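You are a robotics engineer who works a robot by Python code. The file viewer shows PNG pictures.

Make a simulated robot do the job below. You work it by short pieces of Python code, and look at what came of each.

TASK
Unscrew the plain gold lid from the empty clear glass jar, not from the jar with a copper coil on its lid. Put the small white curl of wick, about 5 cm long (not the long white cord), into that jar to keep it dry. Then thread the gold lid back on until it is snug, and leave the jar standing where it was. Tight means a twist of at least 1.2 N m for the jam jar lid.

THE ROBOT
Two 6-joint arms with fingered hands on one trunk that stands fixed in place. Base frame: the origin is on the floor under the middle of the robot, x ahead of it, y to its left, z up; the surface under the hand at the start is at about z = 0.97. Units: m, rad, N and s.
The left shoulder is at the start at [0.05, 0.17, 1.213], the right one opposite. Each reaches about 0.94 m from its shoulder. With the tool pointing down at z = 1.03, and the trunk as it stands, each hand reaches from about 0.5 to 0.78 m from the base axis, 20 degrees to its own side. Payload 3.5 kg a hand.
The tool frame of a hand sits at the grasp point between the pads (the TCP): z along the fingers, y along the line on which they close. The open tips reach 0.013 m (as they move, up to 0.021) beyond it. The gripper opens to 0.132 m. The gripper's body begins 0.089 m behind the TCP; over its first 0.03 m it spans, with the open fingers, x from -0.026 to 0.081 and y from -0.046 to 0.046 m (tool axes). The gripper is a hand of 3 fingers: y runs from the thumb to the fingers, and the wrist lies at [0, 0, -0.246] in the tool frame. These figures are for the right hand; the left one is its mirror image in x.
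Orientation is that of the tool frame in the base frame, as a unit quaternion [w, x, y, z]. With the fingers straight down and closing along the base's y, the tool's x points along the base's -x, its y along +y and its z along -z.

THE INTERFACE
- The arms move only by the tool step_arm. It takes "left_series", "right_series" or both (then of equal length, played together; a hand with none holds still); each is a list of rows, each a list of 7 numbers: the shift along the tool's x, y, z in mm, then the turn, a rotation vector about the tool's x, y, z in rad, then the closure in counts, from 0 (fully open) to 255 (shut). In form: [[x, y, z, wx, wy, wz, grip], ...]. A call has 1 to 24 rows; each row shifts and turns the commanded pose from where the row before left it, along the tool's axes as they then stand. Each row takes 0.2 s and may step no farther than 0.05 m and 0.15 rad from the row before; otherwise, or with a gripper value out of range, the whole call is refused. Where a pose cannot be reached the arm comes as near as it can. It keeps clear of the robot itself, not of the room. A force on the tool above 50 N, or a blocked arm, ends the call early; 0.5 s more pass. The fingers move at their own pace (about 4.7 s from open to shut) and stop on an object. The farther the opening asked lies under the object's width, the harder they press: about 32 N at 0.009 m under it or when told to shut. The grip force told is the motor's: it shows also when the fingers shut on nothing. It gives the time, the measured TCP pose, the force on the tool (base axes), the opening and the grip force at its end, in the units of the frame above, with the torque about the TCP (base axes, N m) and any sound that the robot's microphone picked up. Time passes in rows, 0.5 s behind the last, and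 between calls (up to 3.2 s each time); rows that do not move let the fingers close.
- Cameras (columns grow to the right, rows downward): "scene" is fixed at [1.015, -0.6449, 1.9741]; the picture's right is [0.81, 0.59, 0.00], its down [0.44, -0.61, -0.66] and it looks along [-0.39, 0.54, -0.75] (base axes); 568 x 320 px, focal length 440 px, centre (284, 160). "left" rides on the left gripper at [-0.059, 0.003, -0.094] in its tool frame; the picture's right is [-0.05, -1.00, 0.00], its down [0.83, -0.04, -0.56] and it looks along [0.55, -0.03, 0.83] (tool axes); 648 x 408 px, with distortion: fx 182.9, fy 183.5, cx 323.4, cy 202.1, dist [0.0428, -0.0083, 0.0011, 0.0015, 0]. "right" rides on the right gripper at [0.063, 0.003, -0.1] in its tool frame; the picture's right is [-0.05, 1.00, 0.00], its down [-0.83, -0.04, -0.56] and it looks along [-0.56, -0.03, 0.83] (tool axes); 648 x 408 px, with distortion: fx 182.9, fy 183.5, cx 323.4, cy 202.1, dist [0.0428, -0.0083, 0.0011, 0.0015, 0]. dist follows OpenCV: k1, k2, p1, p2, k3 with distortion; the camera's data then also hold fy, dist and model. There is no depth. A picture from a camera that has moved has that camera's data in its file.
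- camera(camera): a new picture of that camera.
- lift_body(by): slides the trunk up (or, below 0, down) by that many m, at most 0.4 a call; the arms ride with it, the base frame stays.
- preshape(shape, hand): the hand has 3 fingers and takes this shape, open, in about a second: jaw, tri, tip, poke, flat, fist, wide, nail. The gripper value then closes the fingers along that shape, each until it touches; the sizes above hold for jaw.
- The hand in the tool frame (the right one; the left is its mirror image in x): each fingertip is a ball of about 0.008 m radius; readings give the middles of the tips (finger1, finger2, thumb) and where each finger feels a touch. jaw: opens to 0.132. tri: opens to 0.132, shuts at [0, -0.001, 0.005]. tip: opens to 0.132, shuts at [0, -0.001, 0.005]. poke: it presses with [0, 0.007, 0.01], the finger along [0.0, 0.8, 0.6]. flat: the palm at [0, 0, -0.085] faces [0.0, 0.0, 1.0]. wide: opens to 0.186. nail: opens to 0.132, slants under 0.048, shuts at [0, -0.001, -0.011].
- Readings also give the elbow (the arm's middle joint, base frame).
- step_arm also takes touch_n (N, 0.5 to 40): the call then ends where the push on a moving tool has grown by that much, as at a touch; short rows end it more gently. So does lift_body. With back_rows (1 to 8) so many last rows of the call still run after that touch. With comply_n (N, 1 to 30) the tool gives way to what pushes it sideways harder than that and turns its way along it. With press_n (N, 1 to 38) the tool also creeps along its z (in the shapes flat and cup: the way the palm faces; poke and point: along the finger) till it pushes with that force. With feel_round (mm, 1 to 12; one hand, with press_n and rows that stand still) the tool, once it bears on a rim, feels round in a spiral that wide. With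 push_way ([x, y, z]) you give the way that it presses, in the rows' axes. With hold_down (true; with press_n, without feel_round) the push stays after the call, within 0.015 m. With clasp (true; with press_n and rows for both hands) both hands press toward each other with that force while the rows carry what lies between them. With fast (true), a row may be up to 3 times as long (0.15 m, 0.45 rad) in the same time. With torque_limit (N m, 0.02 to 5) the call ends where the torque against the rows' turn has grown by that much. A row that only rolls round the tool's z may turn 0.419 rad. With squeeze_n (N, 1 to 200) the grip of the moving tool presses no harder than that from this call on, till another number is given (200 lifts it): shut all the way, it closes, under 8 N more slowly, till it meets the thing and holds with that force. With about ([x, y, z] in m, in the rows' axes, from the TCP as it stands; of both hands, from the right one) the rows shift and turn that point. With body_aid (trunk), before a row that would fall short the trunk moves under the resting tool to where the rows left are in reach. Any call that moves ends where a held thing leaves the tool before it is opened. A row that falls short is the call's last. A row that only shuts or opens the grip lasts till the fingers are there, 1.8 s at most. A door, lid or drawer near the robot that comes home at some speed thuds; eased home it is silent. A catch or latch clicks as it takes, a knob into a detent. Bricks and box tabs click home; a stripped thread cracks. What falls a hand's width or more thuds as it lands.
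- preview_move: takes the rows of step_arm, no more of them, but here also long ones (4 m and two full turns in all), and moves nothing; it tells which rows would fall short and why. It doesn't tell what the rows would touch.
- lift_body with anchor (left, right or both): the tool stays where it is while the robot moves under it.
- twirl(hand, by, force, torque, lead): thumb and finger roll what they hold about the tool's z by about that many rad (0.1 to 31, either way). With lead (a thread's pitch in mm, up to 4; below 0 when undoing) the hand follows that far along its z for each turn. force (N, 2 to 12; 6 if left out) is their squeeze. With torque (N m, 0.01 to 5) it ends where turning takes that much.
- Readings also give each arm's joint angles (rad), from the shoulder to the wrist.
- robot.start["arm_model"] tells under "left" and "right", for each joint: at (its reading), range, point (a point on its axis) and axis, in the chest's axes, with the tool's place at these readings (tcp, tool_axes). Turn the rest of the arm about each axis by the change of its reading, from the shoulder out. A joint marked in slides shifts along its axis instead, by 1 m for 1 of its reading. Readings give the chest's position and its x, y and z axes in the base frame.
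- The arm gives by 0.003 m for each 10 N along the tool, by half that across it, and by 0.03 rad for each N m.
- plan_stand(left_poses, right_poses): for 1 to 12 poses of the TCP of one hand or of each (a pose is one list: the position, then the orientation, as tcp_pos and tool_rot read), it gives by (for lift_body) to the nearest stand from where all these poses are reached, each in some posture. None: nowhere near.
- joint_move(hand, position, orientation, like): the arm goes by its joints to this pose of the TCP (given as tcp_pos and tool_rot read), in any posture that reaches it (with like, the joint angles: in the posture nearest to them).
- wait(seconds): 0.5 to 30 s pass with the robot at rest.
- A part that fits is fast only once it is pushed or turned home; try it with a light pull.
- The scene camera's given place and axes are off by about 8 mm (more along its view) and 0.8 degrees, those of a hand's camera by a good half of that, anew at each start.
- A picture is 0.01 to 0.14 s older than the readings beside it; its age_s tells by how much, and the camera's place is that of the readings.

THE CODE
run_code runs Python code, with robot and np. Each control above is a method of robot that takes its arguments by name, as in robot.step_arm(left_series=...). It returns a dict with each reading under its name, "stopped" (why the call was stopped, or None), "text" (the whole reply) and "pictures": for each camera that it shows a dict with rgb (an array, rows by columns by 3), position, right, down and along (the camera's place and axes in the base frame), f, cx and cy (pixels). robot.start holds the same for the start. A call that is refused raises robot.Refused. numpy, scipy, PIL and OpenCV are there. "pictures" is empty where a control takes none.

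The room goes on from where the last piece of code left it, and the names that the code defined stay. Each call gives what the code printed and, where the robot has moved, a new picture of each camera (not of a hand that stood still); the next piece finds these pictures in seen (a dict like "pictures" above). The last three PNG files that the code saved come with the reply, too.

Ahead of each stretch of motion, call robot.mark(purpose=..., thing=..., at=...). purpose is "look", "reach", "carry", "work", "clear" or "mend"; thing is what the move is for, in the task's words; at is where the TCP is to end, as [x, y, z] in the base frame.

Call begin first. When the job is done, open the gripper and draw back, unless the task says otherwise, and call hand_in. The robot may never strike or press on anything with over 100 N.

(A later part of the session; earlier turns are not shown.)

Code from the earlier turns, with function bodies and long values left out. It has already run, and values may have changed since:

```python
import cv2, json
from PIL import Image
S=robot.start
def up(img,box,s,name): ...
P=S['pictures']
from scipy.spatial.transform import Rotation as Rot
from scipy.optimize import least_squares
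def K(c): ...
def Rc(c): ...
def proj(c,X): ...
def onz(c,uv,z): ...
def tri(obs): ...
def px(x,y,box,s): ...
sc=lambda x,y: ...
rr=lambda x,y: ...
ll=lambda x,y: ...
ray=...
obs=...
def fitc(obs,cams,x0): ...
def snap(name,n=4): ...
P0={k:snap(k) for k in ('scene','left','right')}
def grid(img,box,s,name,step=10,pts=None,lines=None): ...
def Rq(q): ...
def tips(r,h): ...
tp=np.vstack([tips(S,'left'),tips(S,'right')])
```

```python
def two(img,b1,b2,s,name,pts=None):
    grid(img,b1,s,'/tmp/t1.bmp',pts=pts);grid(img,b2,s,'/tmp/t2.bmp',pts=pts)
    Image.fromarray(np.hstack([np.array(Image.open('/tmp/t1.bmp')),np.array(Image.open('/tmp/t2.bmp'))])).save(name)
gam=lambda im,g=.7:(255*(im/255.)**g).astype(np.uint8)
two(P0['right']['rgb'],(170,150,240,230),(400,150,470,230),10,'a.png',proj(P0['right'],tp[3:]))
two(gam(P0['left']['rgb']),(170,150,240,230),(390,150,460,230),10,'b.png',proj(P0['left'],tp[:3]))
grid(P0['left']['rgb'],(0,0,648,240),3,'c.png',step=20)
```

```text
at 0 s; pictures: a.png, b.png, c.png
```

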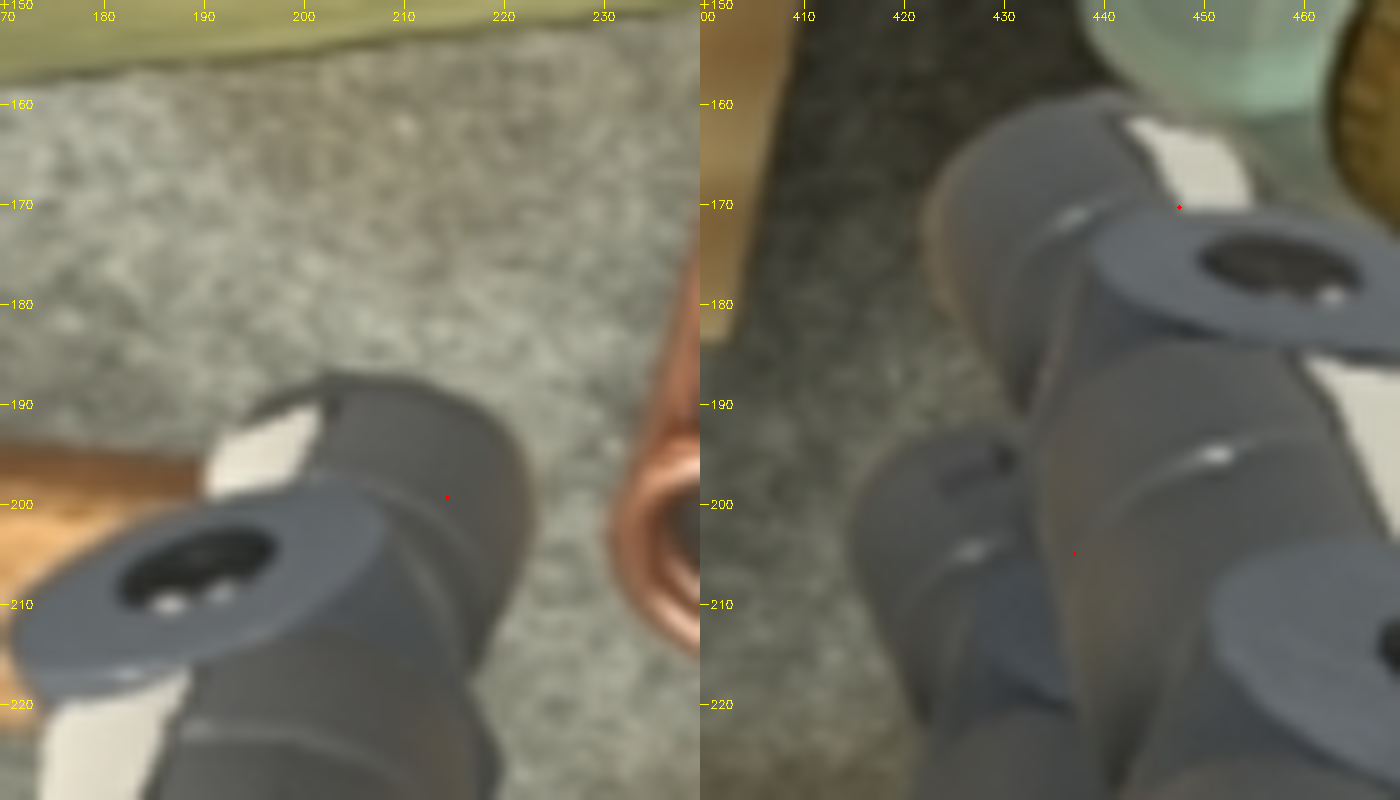

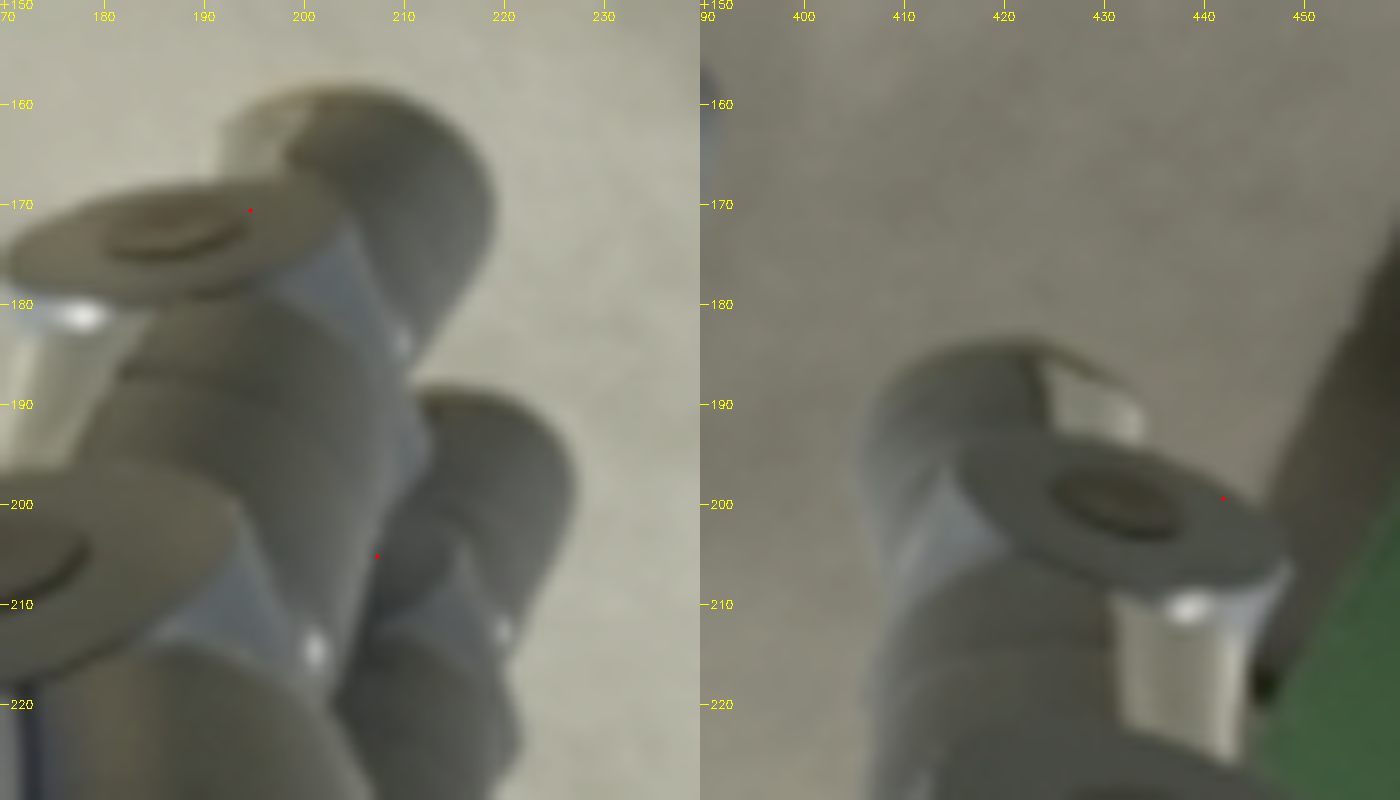

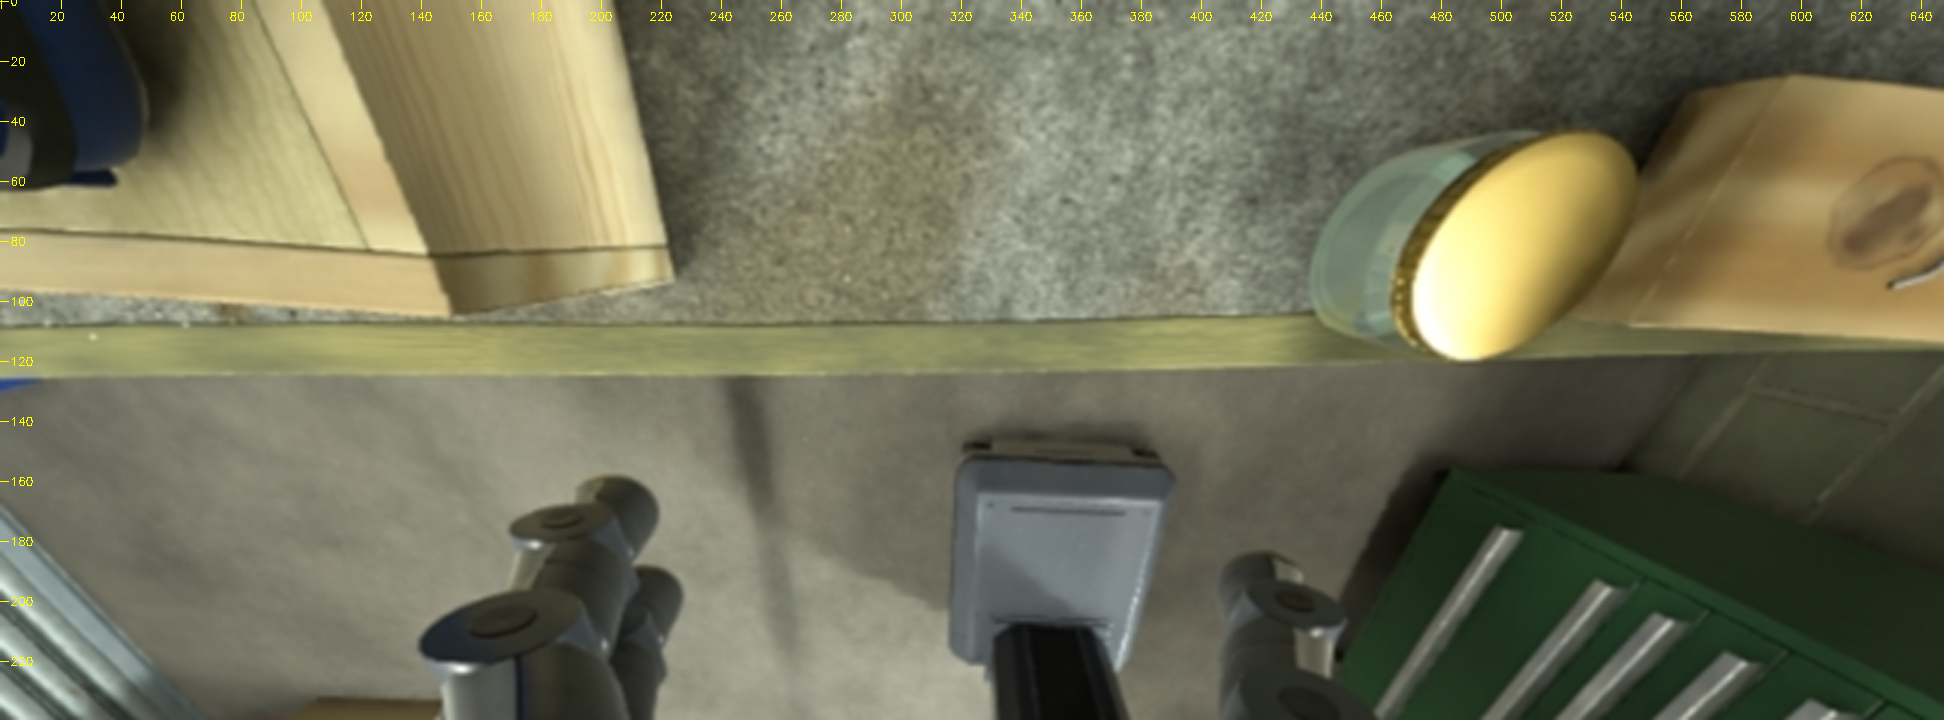

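```python
def undist(c,uv):
    uv=np.atleast_2d(np.array(uv,float));k=K(c);D=np.asarray(c.get('dist',np.zeros(5)),float)
    xd=(uv[:,0]-k[0,2])/k[0,0];yd=(uv[:,1]-k[1,2])/k[1,1];x=xd.copy();y=yd.copy()
    for i in range(25):
        r2=x*x+y*y;f=1+D[0]*r2+D[1]*r2*r2
        x,y=(xd-2*D[2]*x*y-D[3]*(r2+2*x*x))/f,(yd-D[2]*(r2+2*y*y)-2*D[3]*x*y)/f
    return np.c_[x,y,np.ones_like(x)]
def rays(c,uv):
    d=undist(c,uv)@Rc(c); return d/np.linalg.norm(d,axis=1)[:,None]
def ray(c,uv): return np.array(c['position'],float),rays(c,uv)[0]
def onzs(c,uv,z):
    d=rays(c,uv);o=np.array(c['position']);return o+d*((z-o[2])/d[:,2])[:,None]
def corr(c,p):
    R=Rc(c);d=dict(c);d['position']=np.array(c['position'])+R.T@p[3:6]
    R2=Rot.from_rotvec(p[:3]).as_matrix()@R;d['right'],d['down'],d['along']=R2;return d
sa=lambda x,y:px(x,y,(190,140),8);sb=lambda x,y:px(x,y,(320,20),6);rc=lambda x,y:px(x,y,(170,100),4);lc=lambda x,y:px(x,y,(0,0),3)
r1=lambda x,y:px(x,y,(170,150),10);r2=lambda x,y:px(x-700,y,(400,150),10);l2=lambda x,y:px(x-700,y,(390,150),10)
nomR=np.array([[.0122,.074,.0047],[-.0122,.074,.0047],[0,-.0752,.0042]]);nomL=nomR*[-1,1,1]
TR=np.array(S['right_tcp_pos'])+nomR@Rq(S['right_tool_rot']).T;TL=np.array(S['left_tcp_pos'])+nomL@Rq(S['left_tool_rot']).T
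sil=[('right',TR[2],1,[r1(*p) for p in [(400,373),(470,396),(515,440),(535,500)]]),
('right',TR[0],0,[r2(*p) for p in [(1060,97),(990,125),(942,170),(921,230)]]),
('right',TR[1],0,[r2(*p) for p in [(960,425),(900,445),(860,490),(846,540)]]),
('left',TL[0],0,[r1(*p) for p in [(330,80),(410,95),(470,140),(497,205)]]),
('left',TL[1],0,[r1(*p) for p in [(460,384),(520,400),(562,440),(578,490)]]),
('left',TL[2],1,[l2(*p) for p in [(990,336),(920,355),(875,398),(855,460)]])]
sct=[(TR[2],sa(207,697)),(TR[1],sa(617,329)),(TL[2],sb(112,428)),(TL[0],sb(302,266)),(TL[1],sb(259,249))]
pts={'bNL':[('scene',sa(797,606)),('right',rr(743,262)),('left',ll(803,650))],
'bFL':[('scene',sa(1047,750)),('right',rr(677,562)),('left',ll(1120,151))],
'bNR':[('scene',sa(447,1015)),('right',rr(102,298))],
'bFR':[('scene',sa(711,1189)),('right',rr(130,591))],
'wN':[('scene',sa(651,882)),('right',rr(338,369)),('left',ll(1324,571))],
'wF':[('scene',sa(760,960)),('right',rr(326,520))],
'spot':[('scene',sa(717,906)),('right',rr(357,435)),('left',ll(1372,468))],
'boxNb':[('scene',sb(346,580)),('left',lc(674,281))],
'boxNt':[('scene',sb(402,345)),('left',lc(452,317))],
'boxFb':[('scene',sb(703,745)),('right',rc(1798,415))],
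'bFRb':[('scene',sa(711,1247))],'bNLb':[('right',rr(690,227))],'bFLb':[('left',ll(920,187))],
'coilA':[('scene',sb(1183,876)),('right',rc(1622,790))],'coilB':[('scene',sb(1307,900)),('right',rc(1598,830))]}
lidobs={'right':[rr(*p) for p in [(1447,300),(1420,240),(1170,532),(1260,505),(1350,445),(1420,370)]],
'left':[ll(*p) for p in [(815,360),(780,290),(700,263),(480,720),(580,690),(680,615),(770,490)]],
'scene':[sa(*p) for p in [(944,335),(1062,242),(1186,340),(1065,433),(980,268),(1150,270)]]}
lidlow={'right':[rr(*p) for p in [(1036,420),(1062,345),(1130,275),(1200,228)]],'left':[ll(*p) for p in [(322,590),(355,480),(430,380),(520,305)]],'scene':[sa(*p) for p in [(1065,461),(1000,447),(1130,445)]]}
base={'right':[rr(*p) for p in [(886,345),(915,265),(985,188),(1090,146)]],'left':[ll(*p) for p in [(160,560),(185,465),(260,370)]],'scene':[sa(*p) for p in [(1050,592),(980,575),(1120,574)]]}
free=['bNL','bFL','bNR','bFR','wN','wF','spot','boxNb','boxNt','boxFb','coilA','coilB']
x0=np.r_[np.zeros(18),np.concatenate([tri([(P0[k],uv) for k,uv in pts[n]])[0] for n in free]),.008,.009,.97,1.01,.672,.005,1.055,.038,.012,.039]
def unpack(x):
    C={k:x[6*i:6*i+6] for i,k in enumerate(('scene','left','right'))}
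    X={n:x[18+3*i:21+3*i] for i,n in enumerate(free)}
    return C,X,x[18+3*len(free):18+3*len(free)+10]
def res0(x):
    C,X,(rf,rt,zt,zb,jx,jy,zl,rl,hl,rj)=unpack(x);cam={k:corr(P0[k],C[k]) for k in C};o=[]
    o+=list(C['scene'][:3]/.012)+list(C['scene'][3:]/[.007,.007,.014])
    for k in('left','right'):o+=list(C[k][:3]/.007)+list(C[k][3:]/[.004,.004,.007])
    for k,T,th,uv in sil:
        o+=list((np.linalg.norm(np.cross(rays(cam[k],uv),T-cam[k]['position']),axis=1)-(rt if th else rf))/.0005)
    for T,uv in sct:o+=list((proj(cam['scene'],T)[0]-uv)/.7)
    X=dict(X)
    for a in('bFR','bNL','bFL'):X[a+'b']=np.r_[X[a][:2],zt]
    for n,ob in pts.items():
        for k,uv in ob:o+=list((proj(cam[k],X[n])[0]-uv)/(.5 if n[:4]!='coil' else 1))
    o+=[(X[n][2]-zb)/.0003 for n in('bNL','bFL','bNR','bFR','spot')]+[(X[n][2]-zb-.002)/.001 for n in('wN','wF')]+[(X[n][2]-zt)/.0005 for n in('boxNb','boxFb')]
    o+=list((X['boxNb']-X['boxNt'])[:2]/.0005)+[(rf-.008)/.0005,(rt-.009)/.0007,(zt-.97)/.004]
    for ob,z,r,s in((lidobs,zl-.001,rl,.001),(lidlow,zl-hl,rl,.001),(base,zt+.002,rj,.0015)):
        for k,uv in ob.items():o+=list((np.linalg.norm(onzs(cam[k],uv,z)[:,:2]-[jx,jy],axis=1)-r)/s)
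    return np.array(o)
sol=least_squares(res0,x0,x_scale=.01,loss='soft_l1')
CC,XX,G=unpack(sol.x)
print(np.sqrt(np.mean(sol.fun**2)),np.abs(sol.fun).max());print(CC);print(XX);print('rf,rt,zt,zb,jx,jy,zl,rl,hl,rj',G)
print(np.sqrt(np.diag(np.linalg.inv(sol.jac.T@sol.jac)))[-10:])
for k in('left','right'):
    c=corr(P0[k],CC[k]);Rt=Rq(S[k+'_tool_rot']);print(k,Rt.T@(c['position']-S[k+'_tcp_pos']),Rc(c)@Rt)
cam0={k:corr(P0[k],CC[k]) for k in CC}
print('wick',onzs(cam0['right'],[rr(*p) for p in[(338,369),(297,396),(283,437),(298,478),(326,520)]],G[3]+.002))
print('edge',onz(cam0['left'],lc(900,375),G[2]),onz(cam0['left'],lc(900,322),G[2]),onz(cam0['left'],lc(1500,360),G[2]))
```

```text
0.6879828586185761 2.510583948360017
{'scene': array([ 0.0041, -0.0084,  0.0029, -0.0024,  0.005 ,  0.0121]), 'left': array([ 0.0068,  0.0031,  0.003 ,  0.0057,  0.0028, -0.0176]), 'right': array([ 0.0038, -0.005 , -0.0041,  0.0045, -0.0002, -0.0021])}
{'bNL': array([ 0.6518, -0.1093,  1.014 ]), 'bFL': array([ 0.7459, -0.1087,  1.0139]), 'bNR': array([ 0.6513, -0.2882,  1.0139]), 'bFR': array([ 0.747 , -0.2878,  1.0139]), 'wN': array([ 0.6747, -0.2202,  1.0157]), 'wF': array([ 0.72  , -0.2235,  1.0171]), 'spot': array([ 0.6958, -0.2142,  1.014 ]), 'boxNb': array([0.6446, 0.4011, 0.9727]), 'boxNt': array([0.6446, 0.4011, 1.1347]), 'boxFb': array([0.85  , 0.4026, 0.9727]), 'coilA': array([1.0736, 0.3576, 1.0628]), 'coilB': array([1.1232, 0.3751, 1.0626])}
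rf,rt,zt,zb,jx,jy,zl,rl,hl,rj [0.0078 0.0088 0.9727 1.0139 0.6787 0.0013 1.0593 0.0397 0.0139 0.0419]
[0.0004 0.0005 0.0018 0.0015 0.0008 0.0008 0.0013 0.0005 0.0015 0.0007]
left [-0.0675 -0.0028 -0.1105] [[-0.0532 -0.9986  0.004 ]
 [ 0.8274 -0.0463 -0.5598]
 [ 0.5592 -0.0265  0.8286]]
right [ 0.0646  0.0059 -0.1011] [[-0.0537  0.9985 -0.0052]
 [-0.8277 -0.0475 -0.5591]
 [-0.5585 -0.0257  0.8291]]
wick [[ 0.6745 -0.2205  1.0159]
 [ 0.6819 -0.2325  1.0159]
 [ 0.6944 -0.2369  1.0159]
 [ 0.7081 -0.2323  1.0159]
 [ 0.7229 -0.2235  1.0159]]
edge [0.6028 0.2729 0.9727] [0.6322 0.2722 0.9727] [ 0.6272 -0.0903  0.9727]
at 0 s; pictures: none, as the robot has not moved
```

```python
c=cam0['right'];Rt=Rq(S['right_tool_rot']);o=Rt.T@(c['position']-S['right_tcp_pos'])
for uv,xp in(((457.5,176.5),.022),((481,216.5),.023),((189,206.5),.011),((175,248),.012)):
    d=Rt.T@rays(c,uv)[0];print('finger joint',o+d*(xp-o[0])/d[0])
AM=S['arm_model']
def fk(h,q,chest=np.array([.0013,.0003,1.2127])):
    m=AM[h];R=np.eye(3);t=np.zeros(3)
    for i in range(7):
        a=np.array(m['axis'][i]);p=np.array(m['point'][i]);d=q[i]-m['at'][i]
        if m['slides'][i]:t=t+R@a*d
        else:
            Ri=Rot.from_rotvec(a*d).as_matrix();t=t+R@(p-Ri@p);R=R@Ri
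    return R@np.array(m['tcp'])+t+chest,R@np.array(m['tool_axes']).T
def ik(h,p,R,q0):
    idx=[0,1,3,4,5,6];q0=np.array(q0,float)
    def f(x):
        q=q0.copy();q[idx]=x;pp,RR=fk(h,q);return np.r_[pp-p,.3*Rot.from_matrix(RR@R.T).as_rotvec(),1e-4*(x-q0[idx])]
    q=q0.copy();q[idx]=least_squares(f,q0[idx]).x;return q
RD=np.diag([-1.,1,-1])
Rz=lambda a:Rot.from_euler('z',a).as_matrix()
Ry=lambda a:Rot.from_euler('y',a).as_matrix()
down=lambda yaw:Rz(yaw)@RD
def orient(az,tilt,yaw): # fingers swung up from straight down by tilt toward azimuth az, after a yaw
    return Rz(az)@Ry(-tilt)@Rz(-az)@down(yaw)
CMD={h:(np.array(S[h+'_tcp_pos']),Rq(S[h+'_tool_rot'])) for h in('left','right')}
LAST=S
def torows(start,path):
    p,R=start;rows=[]
    for p2,R2,g in path:
        rows.append([*map(float,R.T@(p2-p)*1000),*map(float,Rot.from_matrix(R.T@R2).as_rotvec()),float(round(g))]);p,R=p2,R2
    return rows
def prof(n,a=.2):
    t=(np.arange(n)+.5)/n;v=np.minimum(1,np.minimum(t,1-t)/a);return np.cumsum(v)/v.sum()
def bez(Ps,s):
    Ps=[np.array(p,float) for p in Ps]
    while len(Ps)>1:Ps=[(1-s)*a+s*b for a,b in zip(Ps[:-1],Ps[1:])]
    return Ps[0]
gw=lambda w:float(np.clip(255*(1-w/.132),0,255))
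def check(h,path,q=None,every=3):
    q=np.array(LAST[h+'_joint angles']) if q is None else q
    r=np.array(torows(CMD[h],path));print(h,'max step',np.linalg.norm(r[:,:3],axis=1).max(),np.linalg.norm(r[:,3:6],axis=1).max())
    for i,(p,R,g) in enumerate(path):
        q=ik(h,p,R,q)
        if i%every==every-1 or i==len(path)-1:print(i,p,q.round(2),'wrist',(p-.246*R[:,2]).round(3))
    return q
J=np.array([.6787,.0013]);ZT=.9727
AZ=np.radians(42);TILT=np.radians(82)
Rside=orient(AZ,TILT,AZ-np.pi);print(Rside)
pside=np.r_[J,1.007]-.004*Rside[:,2]
ppre=pside-.085*Rside[:,2]
N=36;s=prof(N,.12)
pr0=CMD['right'][0];pl0=CMD['left'][0]
pathR=[(bez([pr0,[.60,-.20,1.17],ppre-.06*Rside[:,2]+[0,0,.02],ppre],u),orient(AZ+.5*np.sin(np.pi*u)*0,TILT*u,(AZ-np.pi)*u),0) for u in s]
YAW0=-4.48
pathL=[(bez([pl0,[.65,.10,1.232],np.r_[J,1.21],np.r_[J,1.135]],u),down(YAW0*u),gw(.132-.022*u)) for u in s]
qR=check('right',pathR);qL=check('left',pathL)
print(ik('right',pside,Rside,qR))
print(robot.preview_move(left_series=torows(CMD['left'],pathL[1::2]+[(np.r_[J,1.065],down(YAW0),60)]),right_series=torows(CMD['right'],pathR[1::2]+[(pside,Rside,0)]))['text'])
```

```text
finger joint [ 0.022   0.0673 -0.0216]
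finger joint [ 0.023   0.0563 -0.0522]
finger joint [ 0.011  -0.0686 -0.0195]
finger joint [ 0.012  -0.0549 -0.05  ]
[[ 0.1034  0.6691  0.7359]
 [ 0.0931 -0.7431  0.6626]
 [ 0.9903  0.     -0.1392]]
right max step 11.129450290284405 0.08836503723733888
2 [ 0.628  -0.2557  1.2262] [ 0.16  1.99  0.    0.21  0.04 -1.96 -1.64] wrist [ 0.619 -0.263  1.472]
5 [ 0.6199 -0.2377  1.2074] [ 0.18  1.98  0.    0.18  0.14 -1.87 -1.41] wrist [ 0.588 -0.266  1.45 ]
8 [ 0.6117 -0.2171  1.1852] [ 0.19  1.95  0.    0.14  0.25 -1.76 -1.17] wrist [ 0.556 -0.267  1.42 ]
11 [ 0.6044 -0.1955  1.1616] [ 0.2   1.91  0.    0.09  0.35 -1.63 -0.95] wrist [ 0.526 -0.266  1.384]
14 [ 0.5983 -0.1735  1.1373] [ 0.21  1.85  0.    0.06  0.46 -1.49 -0.76] wrist [ 0.498 -0.264  1.343]
17 [ 0.5939 -0.1515  1.1131] [ 0.21  1.76  0.    0.02  0.58 -1.34 -0.59] wrist [ 0.474 -0.259  1.299]
20 [ 0.5915 -0.1301  1.0899] [ 0.21  1.66  0.   -0.01  0.72 -1.18 -0.46] wrist [ 0.454 -0.254  1.252]
23 [ 0.5915 -0.1098  1.0684] [ 0.2   1.55  0.   -0.02  0.89 -1.03 -0.38] wrist [ 0.439 -0.247  1.204]
26 [ 0.5943 -0.0912  1.0494] [ 0.18  1.42  0.   -0.03  1.12 -0.92 -0.36] wrist [ 0.43  -0.24   1.156]
29 [ 0.6003 -0.0748  1.0336] [ 0.16  1.3   0.   -0.02  1.38 -0.86 -0.38] wrist [ 0.426 -0.231  1.109]
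32 [ 0.6091 -0.0618  1.0225] [ 0.14  1.21  0.   -0.01  1.64 -0.86 -0.4 ] wrist [ 0.429 -0.224  1.068]
35 [ 0.6132 -0.0577  1.0194] [ 0.13  1.18  0.   -0.    1.72 -0.87 -0.4 ] wrist [ 0.432 -0.221  1.054]
left max step 12.58568025276989 0.14130841121495408
2 [0.6153 0.2202 1.232 ] [ 0.09  2.01  0.    0.21 -0.   -2.01  1.34] wrist [0.615 0.22  1.478]
5 [0.6251 0.1863 1.231 ] [ 0.03  2.    0.    0.21 -0.   -2.    1.  ] wrist [0.625 0.186 1.477]
8 [0.6349 0.1523 1.2287] [-0.03  1.99  0.    0.22  0.   -1.99  0.63] wrist [0.635 0.152 1.475]
11 [0.644  0.1209 1.2247] [-0.08  1.98  0.    0.23  0.   -1.98  0.26] wrist [0.644 0.121 1.471]
14 [0.6522 0.0925 1.2191] [-0.13  1.96  0.    0.24  0.   -1.96 -0.12] wrist [0.652 0.092 1.465]
17 [0.6595 0.0673 1.2116] [-0.17  1.95  0.    0.24  0.   -1.95 -0.5 ] wrist [0.66  0.067 1.458]
20 [0.6658 0.0457 1.2022] [-0.2   1.93  0.    0.25  0.   -1.93 -0.89] wrist [0.666 0.046 1.448]
23 [0.671  0.028  1.1905] [-0.23  1.91  0.    0.26  0.   -1.91 -1.29] wrist [0.671 0.028 1.436]
26 [0.6749 0.0145 1.1765] [-0.24  1.88  0.    0.26  0.   -1.89 -1.7 ] wrist [0.675 0.014 1.423]
29 [0.6775 0.0056 1.16  ] [-0.26  1.86  0.    0.26  0.   -1.86 -2.11] wrist [0.677 0.006 1.406]
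32 [0.6786 0.0016 1.1422] [-0.26  1.83  0.    0.25  0.   -1.83 -2.5 ] wrist [0.679 0.002 1.388]
35 [0.6787 0.0013 1.135 ] [-0.26  1.82  0.    0.25  0.   -1.82 -2.65] wrist [0.679 0.001 1.381]
[-0.0115  1.201   0.      0.0565  1.7791 -0.7323 -0.3987]
right hand would fall short: row 11, 12, 13, 14, 15, 16, 17, 18 (row 11: joint 3 at its end (1 is at the shoulder); short by 0.021 m and 0.175 rad; another posture of the arm reaches the last pose; with body_aid the robot looks for a place from which the rows are in reach)
left fingertips at the last pose, as now bent (base frame): [[0.605, -0.004, 1.062], [0.61, -0.027, 1.062], [0.752, 0.019, 1.063]]
right fingertips at the last pose, as now bent (base frame): [[0.73, -0.053, 1.021], [0.727, -0.055, 0.997], [0.628, 0.056, 1.009]]
at 0 s; pictures: scene
```

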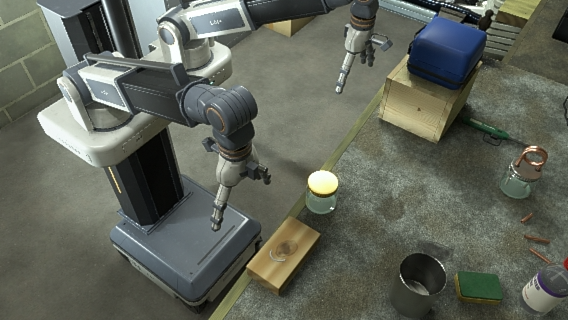

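```python
def ony(c,uv,y):
    o,d=ray(c,uv);return o+d*(y-o[1])/d[1]
c=cam0['scene']
for n,p in dict(topL=(450,207),topB=(497,172),topR=(545,197),topF=(505,240),botF=(510,318),botL=(460,285),stem=(405,278),palmbot=(300,372),cam=(140,92),cam2=(100,25)).items():
    print(n,[ (RD.T@(ony(c,sa(*p),pr0[1]+dy)-pr0)).round(3) for dy in(-.012,0,.012)])
for n,p in dict(a=(155,30),b=(148,100),camA=(437,143),camB=(388,190),camC=(415,118),cable=(400,100)).items():
    print(n,[ (RD.T@(ony(c,sb(*p),pl0[1]+dy)-pl0)).round(3) for dy in(-.015,0,.015)])
two(gam(P0['scene']['rgb']),(180,80,290,240),(310,0,420,160),7,'a.png')
```

```text
topL [array([-0.036, -0.012, -0.144]), array([-0.025,  0.   , -0.125]), array([-0.014,  0.012, -0.105])]
topB [array([-0.05 , -0.012, -0.165]), array([-0.04 , -0.   , -0.147]), array([-0.029,  0.012, -0.128])]
topR [array([-0.063, -0.012, -0.166]), array([-0.053,  0.   , -0.147]), array([-0.043,  0.012, -0.129])]
topF [array([-0.051, -0.012, -0.143]), array([-0.041,  0.   , -0.124]), array([-0.03 ,  0.012, -0.105])]
botF [array([-0.051, -0.012, -0.116]), array([-0.041,  0.   , -0.096]), array([-0.03 ,  0.012, -0.076])]
botL [array([-0.037, -0.012, -0.117]), array([-0.026,  0.   , -0.097]), array([-0.015,  0.012, -0.078])]
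stem [array([-0.02 , -0.012, -0.108]), array([-0.008,  0.   , -0.087]), array([ 0.003,  0.012, -0.067])]
palmbot [array([ 0.019, -0.012, -0.043]), array([ 0.032,  0.   , -0.021]), array([0.045, 0.012, 0.002])]
cam [array([ 0.059, -0.012, -0.119]), array([ 0.074, -0.   , -0.099]), array([ 0.088,  0.012, -0.079])]
cam2 [array([ 0.069, -0.012, -0.136]), array([ 0.084,  0.   , -0.117]), array([ 0.098,  0.012, -0.097])]
a [array([ 0.034, -0.015, -0.145]), array([ 0.041, -0.   , -0.135]), array([ 0.049,  0.015, -0.124])]
b [array([ 0.033, -0.015, -0.113]), array([ 0.04 , -0.   , -0.102]), array([ 0.048,  0.015, -0.091])]
camA [array([-0.093, -0.015, -0.142]), array([-0.088, -0.   , -0.132]), array([-0.082,  0.015, -0.122])]
camB [array([-0.077, -0.015, -0.114]), array([-0.072, -0.   , -0.104]), array([-0.066,  0.015, -0.093])]
camC [array([-0.082, -0.015, -0.149]), array([-0.077, -0.   , -0.139]), array([-0.071,  0.015, -0.129])]
cable [array([-0.075, -0.015, -0.154]), array([-0.069, -0.   , -0.144]), array([-0.063,  0.015, -0.134])]
at 0 s; pictures: a.png
```

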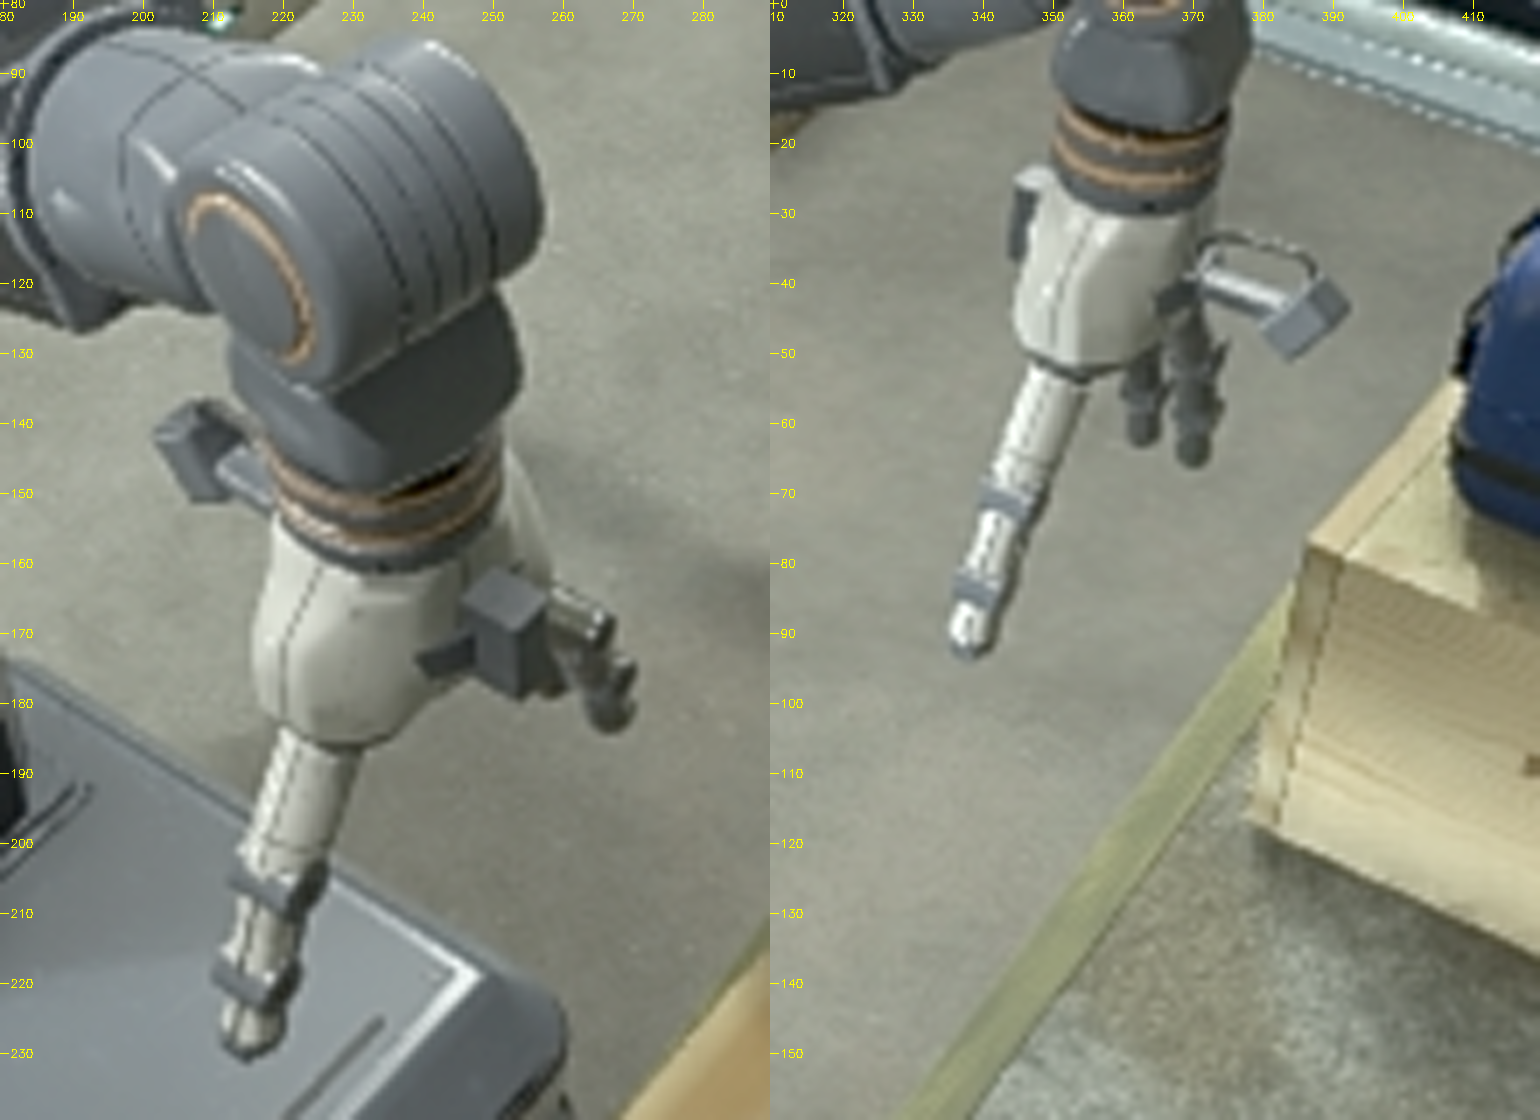

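```python
AZ=np.radians(-50);TILT=np.radians(78)
Rside=orient(AZ,TILT,AZ);print(Rside)
pside=np.r_[J,1.010]-.004*Rside[:,2]
ppre=pside-.07*Rside[:,2]+[0,0,.005]
s=prof(24,.12)
pathL=[(bez([pl0,[.66,.20,1.17],[.655,.10,1.055],ppre],u),orient(AZ,TILT*u,AZ*u),gw(.132-.016*u)) for u in s]
pathR=[(bez([pr0,[.65,-.15,1.23],np.r_[J,1.21]+[0,-.04,0],np.r_[J,1.15]+[0,-.005,0]],u),down(-3.0*u),gw(.132-.024*u)) for u in s]
qR=check('right',pathR);qL=check('left',pathL)
print(ik('left',pside,Rside,qL),ik('right',np.r_[J,1.064],down(-3.95),qR))
print(robot.preview_move(left_series=torows(CMD['left'],pathL),right_series=torows(CMD['right'],pathR))['text'])
```

```text
[[-0.1336  0.766   0.6287]
 [ 0.1593  0.6428 -0.7493]
 [-0.9781  0.     -0.2079]]
right max step 16.059200644412755 0.14201183431952685
2 [ 0.6354 -0.2371  1.2317] [ 0.11  1.99  0.    0.23 -0.   -1.99 -1.46] wrist [ 0.635 -0.237  1.478]
5 [ 0.6443 -0.1902  1.2283] [ 0.03  1.98  0.    0.23 -0.   -1.98 -0.96] wrist [ 0.644 -0.19   1.474]
8 [ 0.6534 -0.1454  1.2221] [-0.04  1.97  0.    0.24  0.   -1.97 -0.46] wrist [ 0.653 -0.145  1.468]
11 [ 0.662  -0.104   1.2128] [-0.11  1.95  0.    0.24  0.   -1.95  0.04] wrist [ 0.662 -0.104  1.459]
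14 [ 0.6694 -0.0672  1.2001] [-0.16  1.93  0.    0.25  0.   -1.93  0.52] wrist [ 0.669 -0.067  1.446]
17 [ 0.6751 -0.0363  1.1835] [-0.21  1.9   0.    0.25  0.   -1.9   0.99] wrist [ 0.675 -0.036  1.43 ]
20 [ 0.6782 -0.0127  1.1627] [-0.24  1.86  0.    0.26  0.   -1.86  1.45] wrist [ 0.678 -0.013  1.409]
23 [ 0.6787 -0.0037  1.15  ] [-0.26  1.84  0.    0.26  0.   -1.84  1.69] wrist [ 0.679 -0.004  1.396]
left max step 15.062860179512706 0.07654267130399162
2 [0.6214 0.2248 1.2175] [ 0.13  1.99  0.    0.19  0.09 -1.93  1.41] wrist [0.606 0.244 1.462]
5 [0.6358 0.2036 1.1859] [ 0.16  1.93  0.    0.17  0.26 -1.77  1.29] wrist [0.59  0.258 1.421]
8 [0.6447 0.1775 1.1516] [ 0.18  1.86  0.    0.13  0.42 -1.6   1.14] wrist [0.571 0.266 1.369]
11 [0.6486 0.1487 1.1172] [ 0.19  1.75  0.    0.1   0.59 -1.41  0.95] wrist [0.549 0.267 1.308]
14 [0.6482 0.1193 1.085 ] [ 0.19  1.63  0.    0.07  0.79 -1.23  0.7 ] wrist [0.527 0.264 1.243]
17 [0.6441 0.0915 1.0575] [ 0.19  1.49  0.    0.05  1.04 -1.09  0.38] wrist [0.506 0.257 1.176]
20 [0.6369 0.0672 1.0373] [ 0.17  1.35  0.    0.03  1.34 -1.01 -0.01] wrist [0.486 0.247 1.112]
23 [0.6322 0.0567 1.0304] [ 0.16  1.27  0.    0.03  1.51 -1.   -0.22] wrist [0.478 0.241 1.082]
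[ 0.0395  1.2588  0.      0.0755  1.5517 -0.8846 -0.2322] [-0.2655  1.7173  0.      0.2388  0.0003 -1.7184  2.6447]
every row is in reach
left fingertips at the last pose, as now bent (base frame): [[0.694, 0.099, 1.043], [0.691, 0.103, 1.02], [0.578, 0.006, 1.031]]
right fingertips at the last pose, as now bent (base frame): [[0.7, -0.076, 1.147], [0.676, -0.08, 1.147], [0.667, 0.07, 1.148]]
at 0 s; pictures: scene
```

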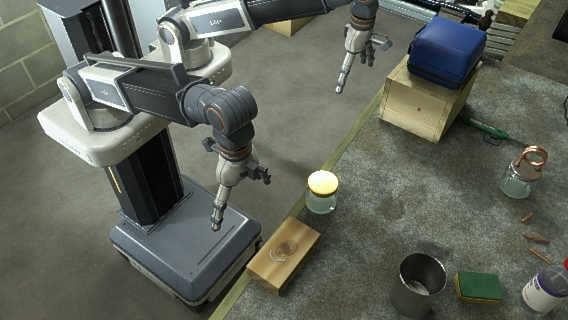

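```python
GR={'left':0,'right':0}
def go(left=None,right=None,show=True,**kw):
    global LAST
    a={}
    if left:a['left_series']=torows(CMD['left'],left)
    if right:a['right_series']=torows(CMD['right'],right)
    r=robot.step_arm(**a,**kw);LAST={**LAST,**r}
    for h,pa in(('left',left),('right',right)):
        if pa:
            GR[h]=pa[-1][2]
            CMD[h]=(np.array(pa[-1][0]),pa[-1][1]) if not r['stopped'] else (np.array(r[h+'_tcp_pos']),Rq(r[h+'_tool_rot']))
    if show:print(r['text'])
    for h in('left','right'):
        if h+'_tcp_pos' in r:print(h,'err mm',((np.array(r[h+'_tcp_pos'])-CMD[h][0])*1000).round(1),'rad',Rot.from_matrix(Rq(r[h+'_tool_rot'])@CMD[h][1].T).as_rotvec().round(3))
    return r
robot.mark(purpose='reach',thing='the empty glass jar and its gold lid',at=[*map(float,J),1.065])
r=go(pathL,pathR)
S1=dict(LAST);P1={k:snap(k,3) for k in('scene','left','right')}
def circ(xy,z,r,n=72):
    t=np.linspace(0,2*np.pi,n);return np.c_[xy[0]+r*np.cos(t),xy[1]+r*np.sin(t),np.full(n,z)]
def jarlines(c):return [proj(c,circ(J,z,r)) for z,r in((G[6],G[7]),(G[6]-G[8],G[7]),(G[2],G[9]))]
grid(P1['left']['rgb'],(240,70,410,220),8,'a.png',lines=jarlines(corr(P1['left'],CC['left'])))
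grid(P1['right']['rgb'],(240,80,410,220),8,'b.png',lines=jarlines(corr(P1['right'],CC['right'])))
```

```text
time: 6.0
left_tcp_pos: [0.6322, 0.0567, 1.0331]
left_tool_rot: [0.569, 0.33, 0.705, -0.265]
left_contact_force: [-0.1, 0.2, -0.3]
left_wrist_torque: [0.0, 0.0, 0.0]
left_gripper_width: 0.1166
left_gripper_force: 0.1
left_shape: jaw
left_fingertips: [[-0.0124, 0.0655, 0.0056], [0.0121, 0.0663, 0.0051], [-0.0005, -0.0674, 0.0043]]
left_joint angles: [0.166, 1.283, 0.0, 0.03, 1.501, -1.004, -0.213]
left_elbow: [0.382, 0.2253, 1.1114]
right_tcp_pos: [0.6771, -0.0039, 1.1515]
right_tool_rot: [0.001, 0.998, 0.07, 0.0]
right_contact_force: [0.1, -0.1, 0.4]
right_wrist_torque: [0.01, 0.0, 0.02]
right_gripper_width: 0.1077
right_gripper_force: 0.1
right_shape: jaw
right_fingertips: [[0.0126, 0.0634, 0.0051], [-0.0121, 0.0633, 0.0051], [0.0, -0.0622, 0.0043]]
right_joint angles: [-0.258, 1.85, 0.0, 0.255, -0.002, -1.85, 1.688]
right_elbow: [0.5827, -0.0288, 1.3715]
left joints allow a turn about the tool's z of: [2.793, -3.142]
right joints allow a turn about the tool's z of: [1.222, -4.538]
trunk travel left (down, up): [-0.698, 0.012]
chest position: [0.0011, 0.0006, 1.2127]
chest axes: [[1.0, 0.0, -0.0009], [0.0, 1.0, -0.0002], [0.0009, 0.0002, 1.0]]
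left err mm [ 0.  -0.   2.7] rad [ 0.004  0.001 -0.001]
right err mm [-1.6 -0.2  1.5] rad [-0.002 -0.    -0.002]
at 6 s; pictures: scene, right, left, a.png, b.png
```

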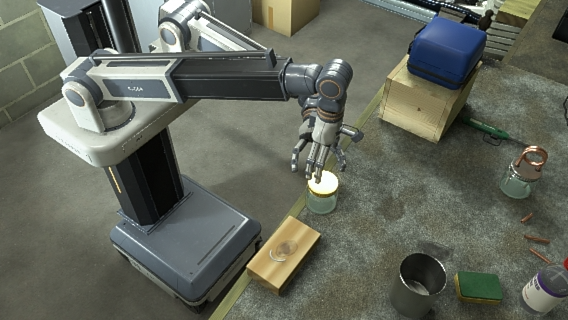

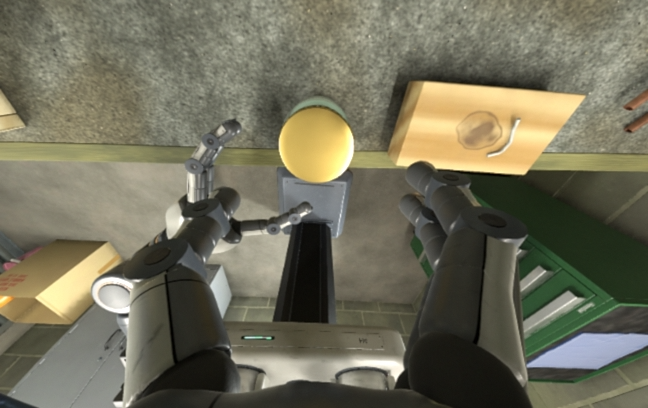

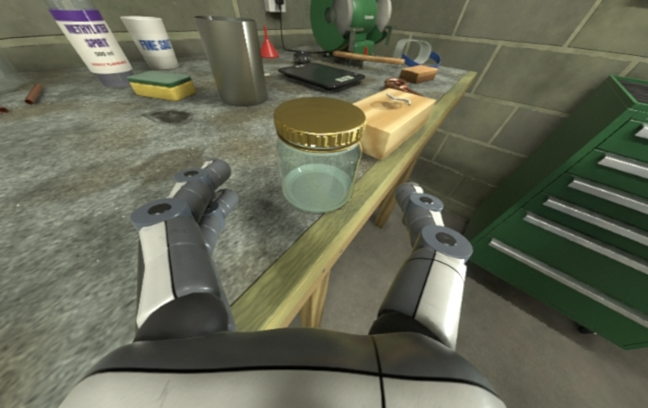

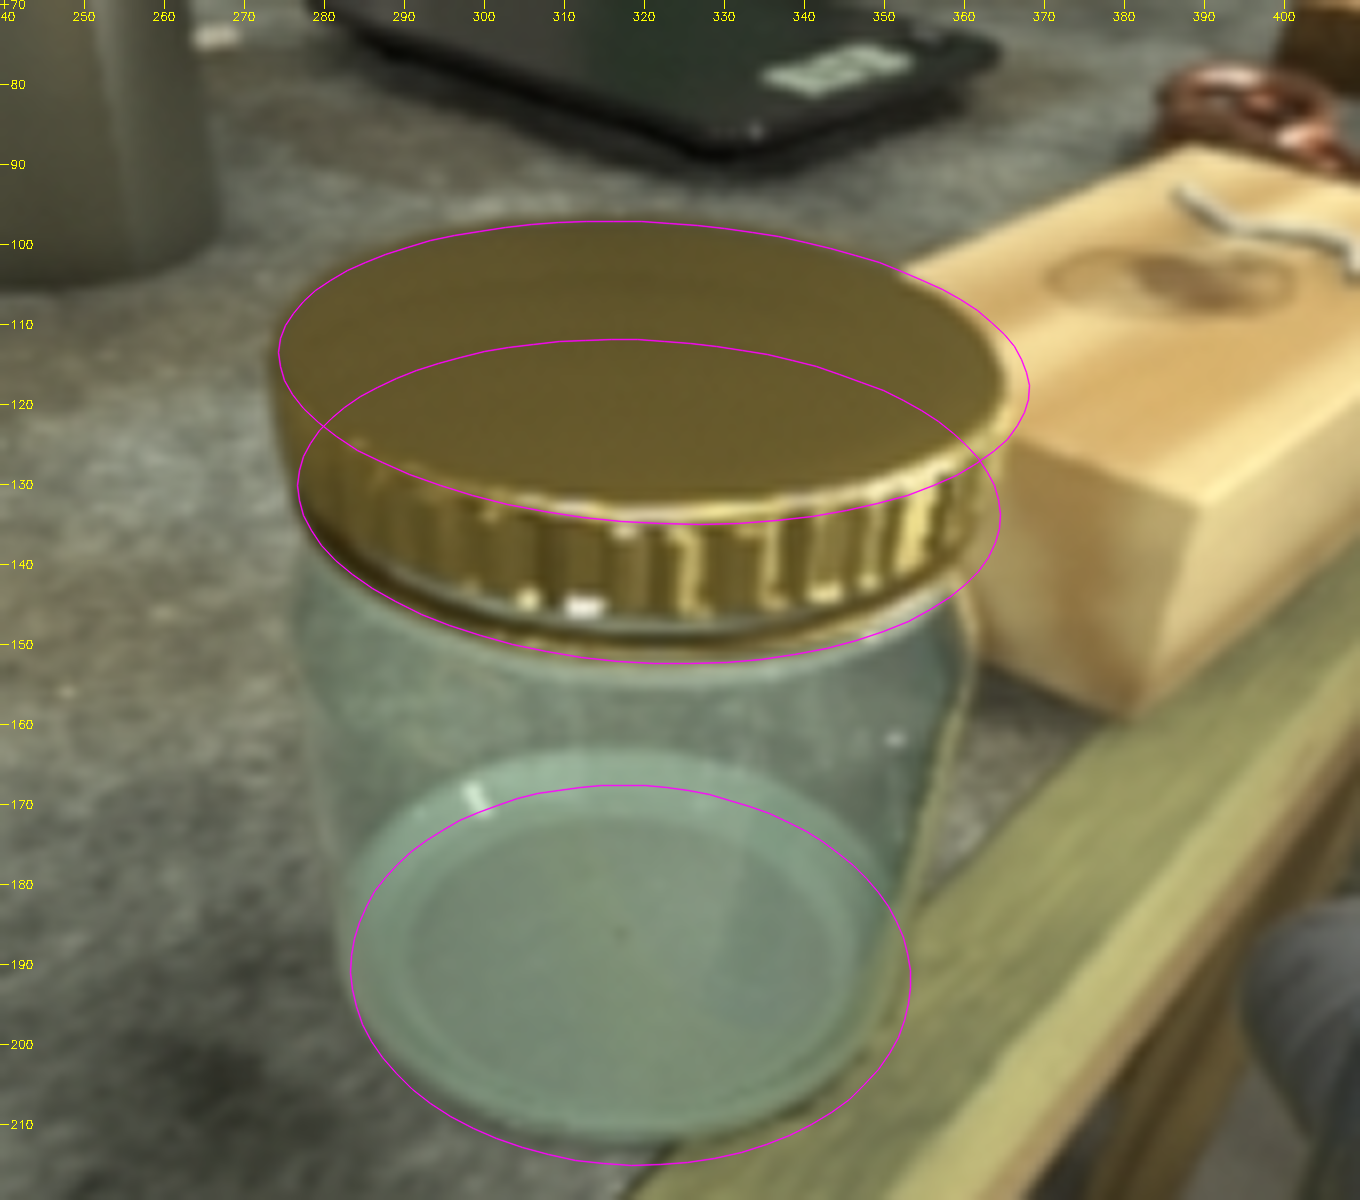

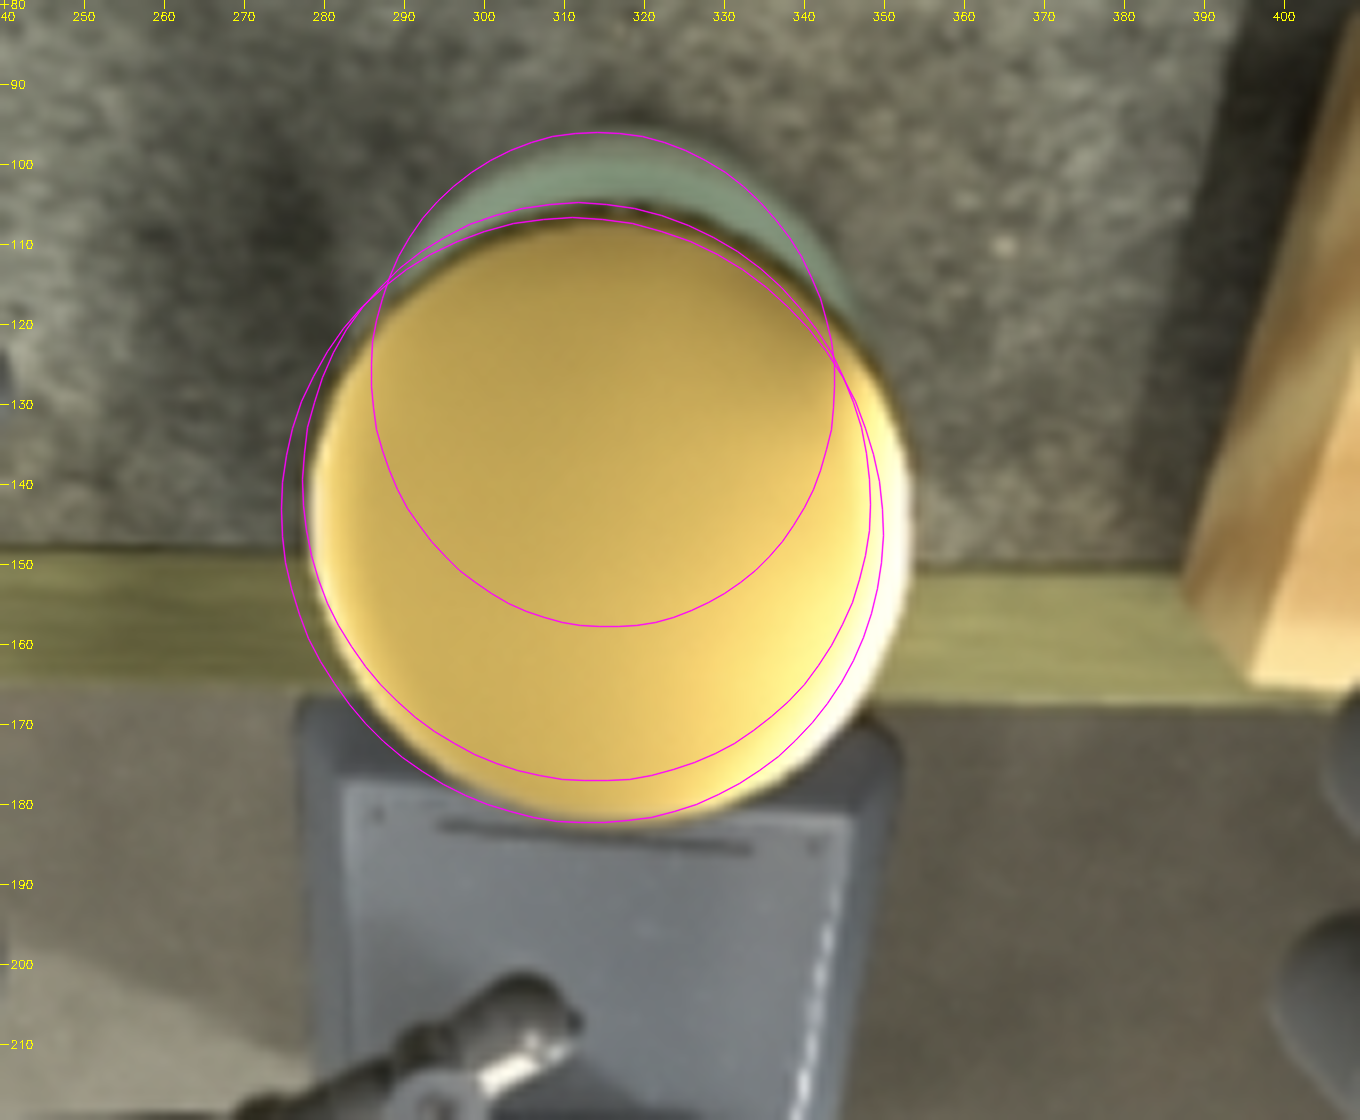

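```python
grid(P1['right']['rgb'],(380,70,600,190),8,'a.png')
grid(P1['left']['rgb'],(345,75,445,165),10,'b.png')
grid(gam(P1['right']['rgb']),(170,105,330,250),8,'c.png',pts=proj(corr(P1['right'],CC['right']),tips(S1,'left')))
for k in('left','right'):
    for nm,Sx,Px in(('0',S,P0),('1',S1,P1)):
        Rt=Rq(Sx[k+'_tool_rot']);print(k,nm,Rt.T@(Px[k]['position']-Sx[k+'_tcp_pos']),'fk-tcp',fk(k,Sx[k+'_joint angles'])[0]-Sx[k+'_tcp_pos'])
print(robot.camera(camera='right')['text'])
```

```text
left 0 [-0.0598  0.0025 -0.0943] fk-tcp [-0.0006  0.0008  0.0022]
left 1 [-0.0585  0.004  -0.0931] fk-tcp [-0.0013  0.0007  0.002 ]
right 0 [ 0.0635  0.0013 -0.0995] fk-tcp [-0.0016 -0.0007  0.0024]
right 1 [ 0.063   0.0039 -0.0998] fk-tcp [ 0.0004 -0.0007  0.0023]
taken
at 6 s; pictures: a.png, b.png, c.png
```

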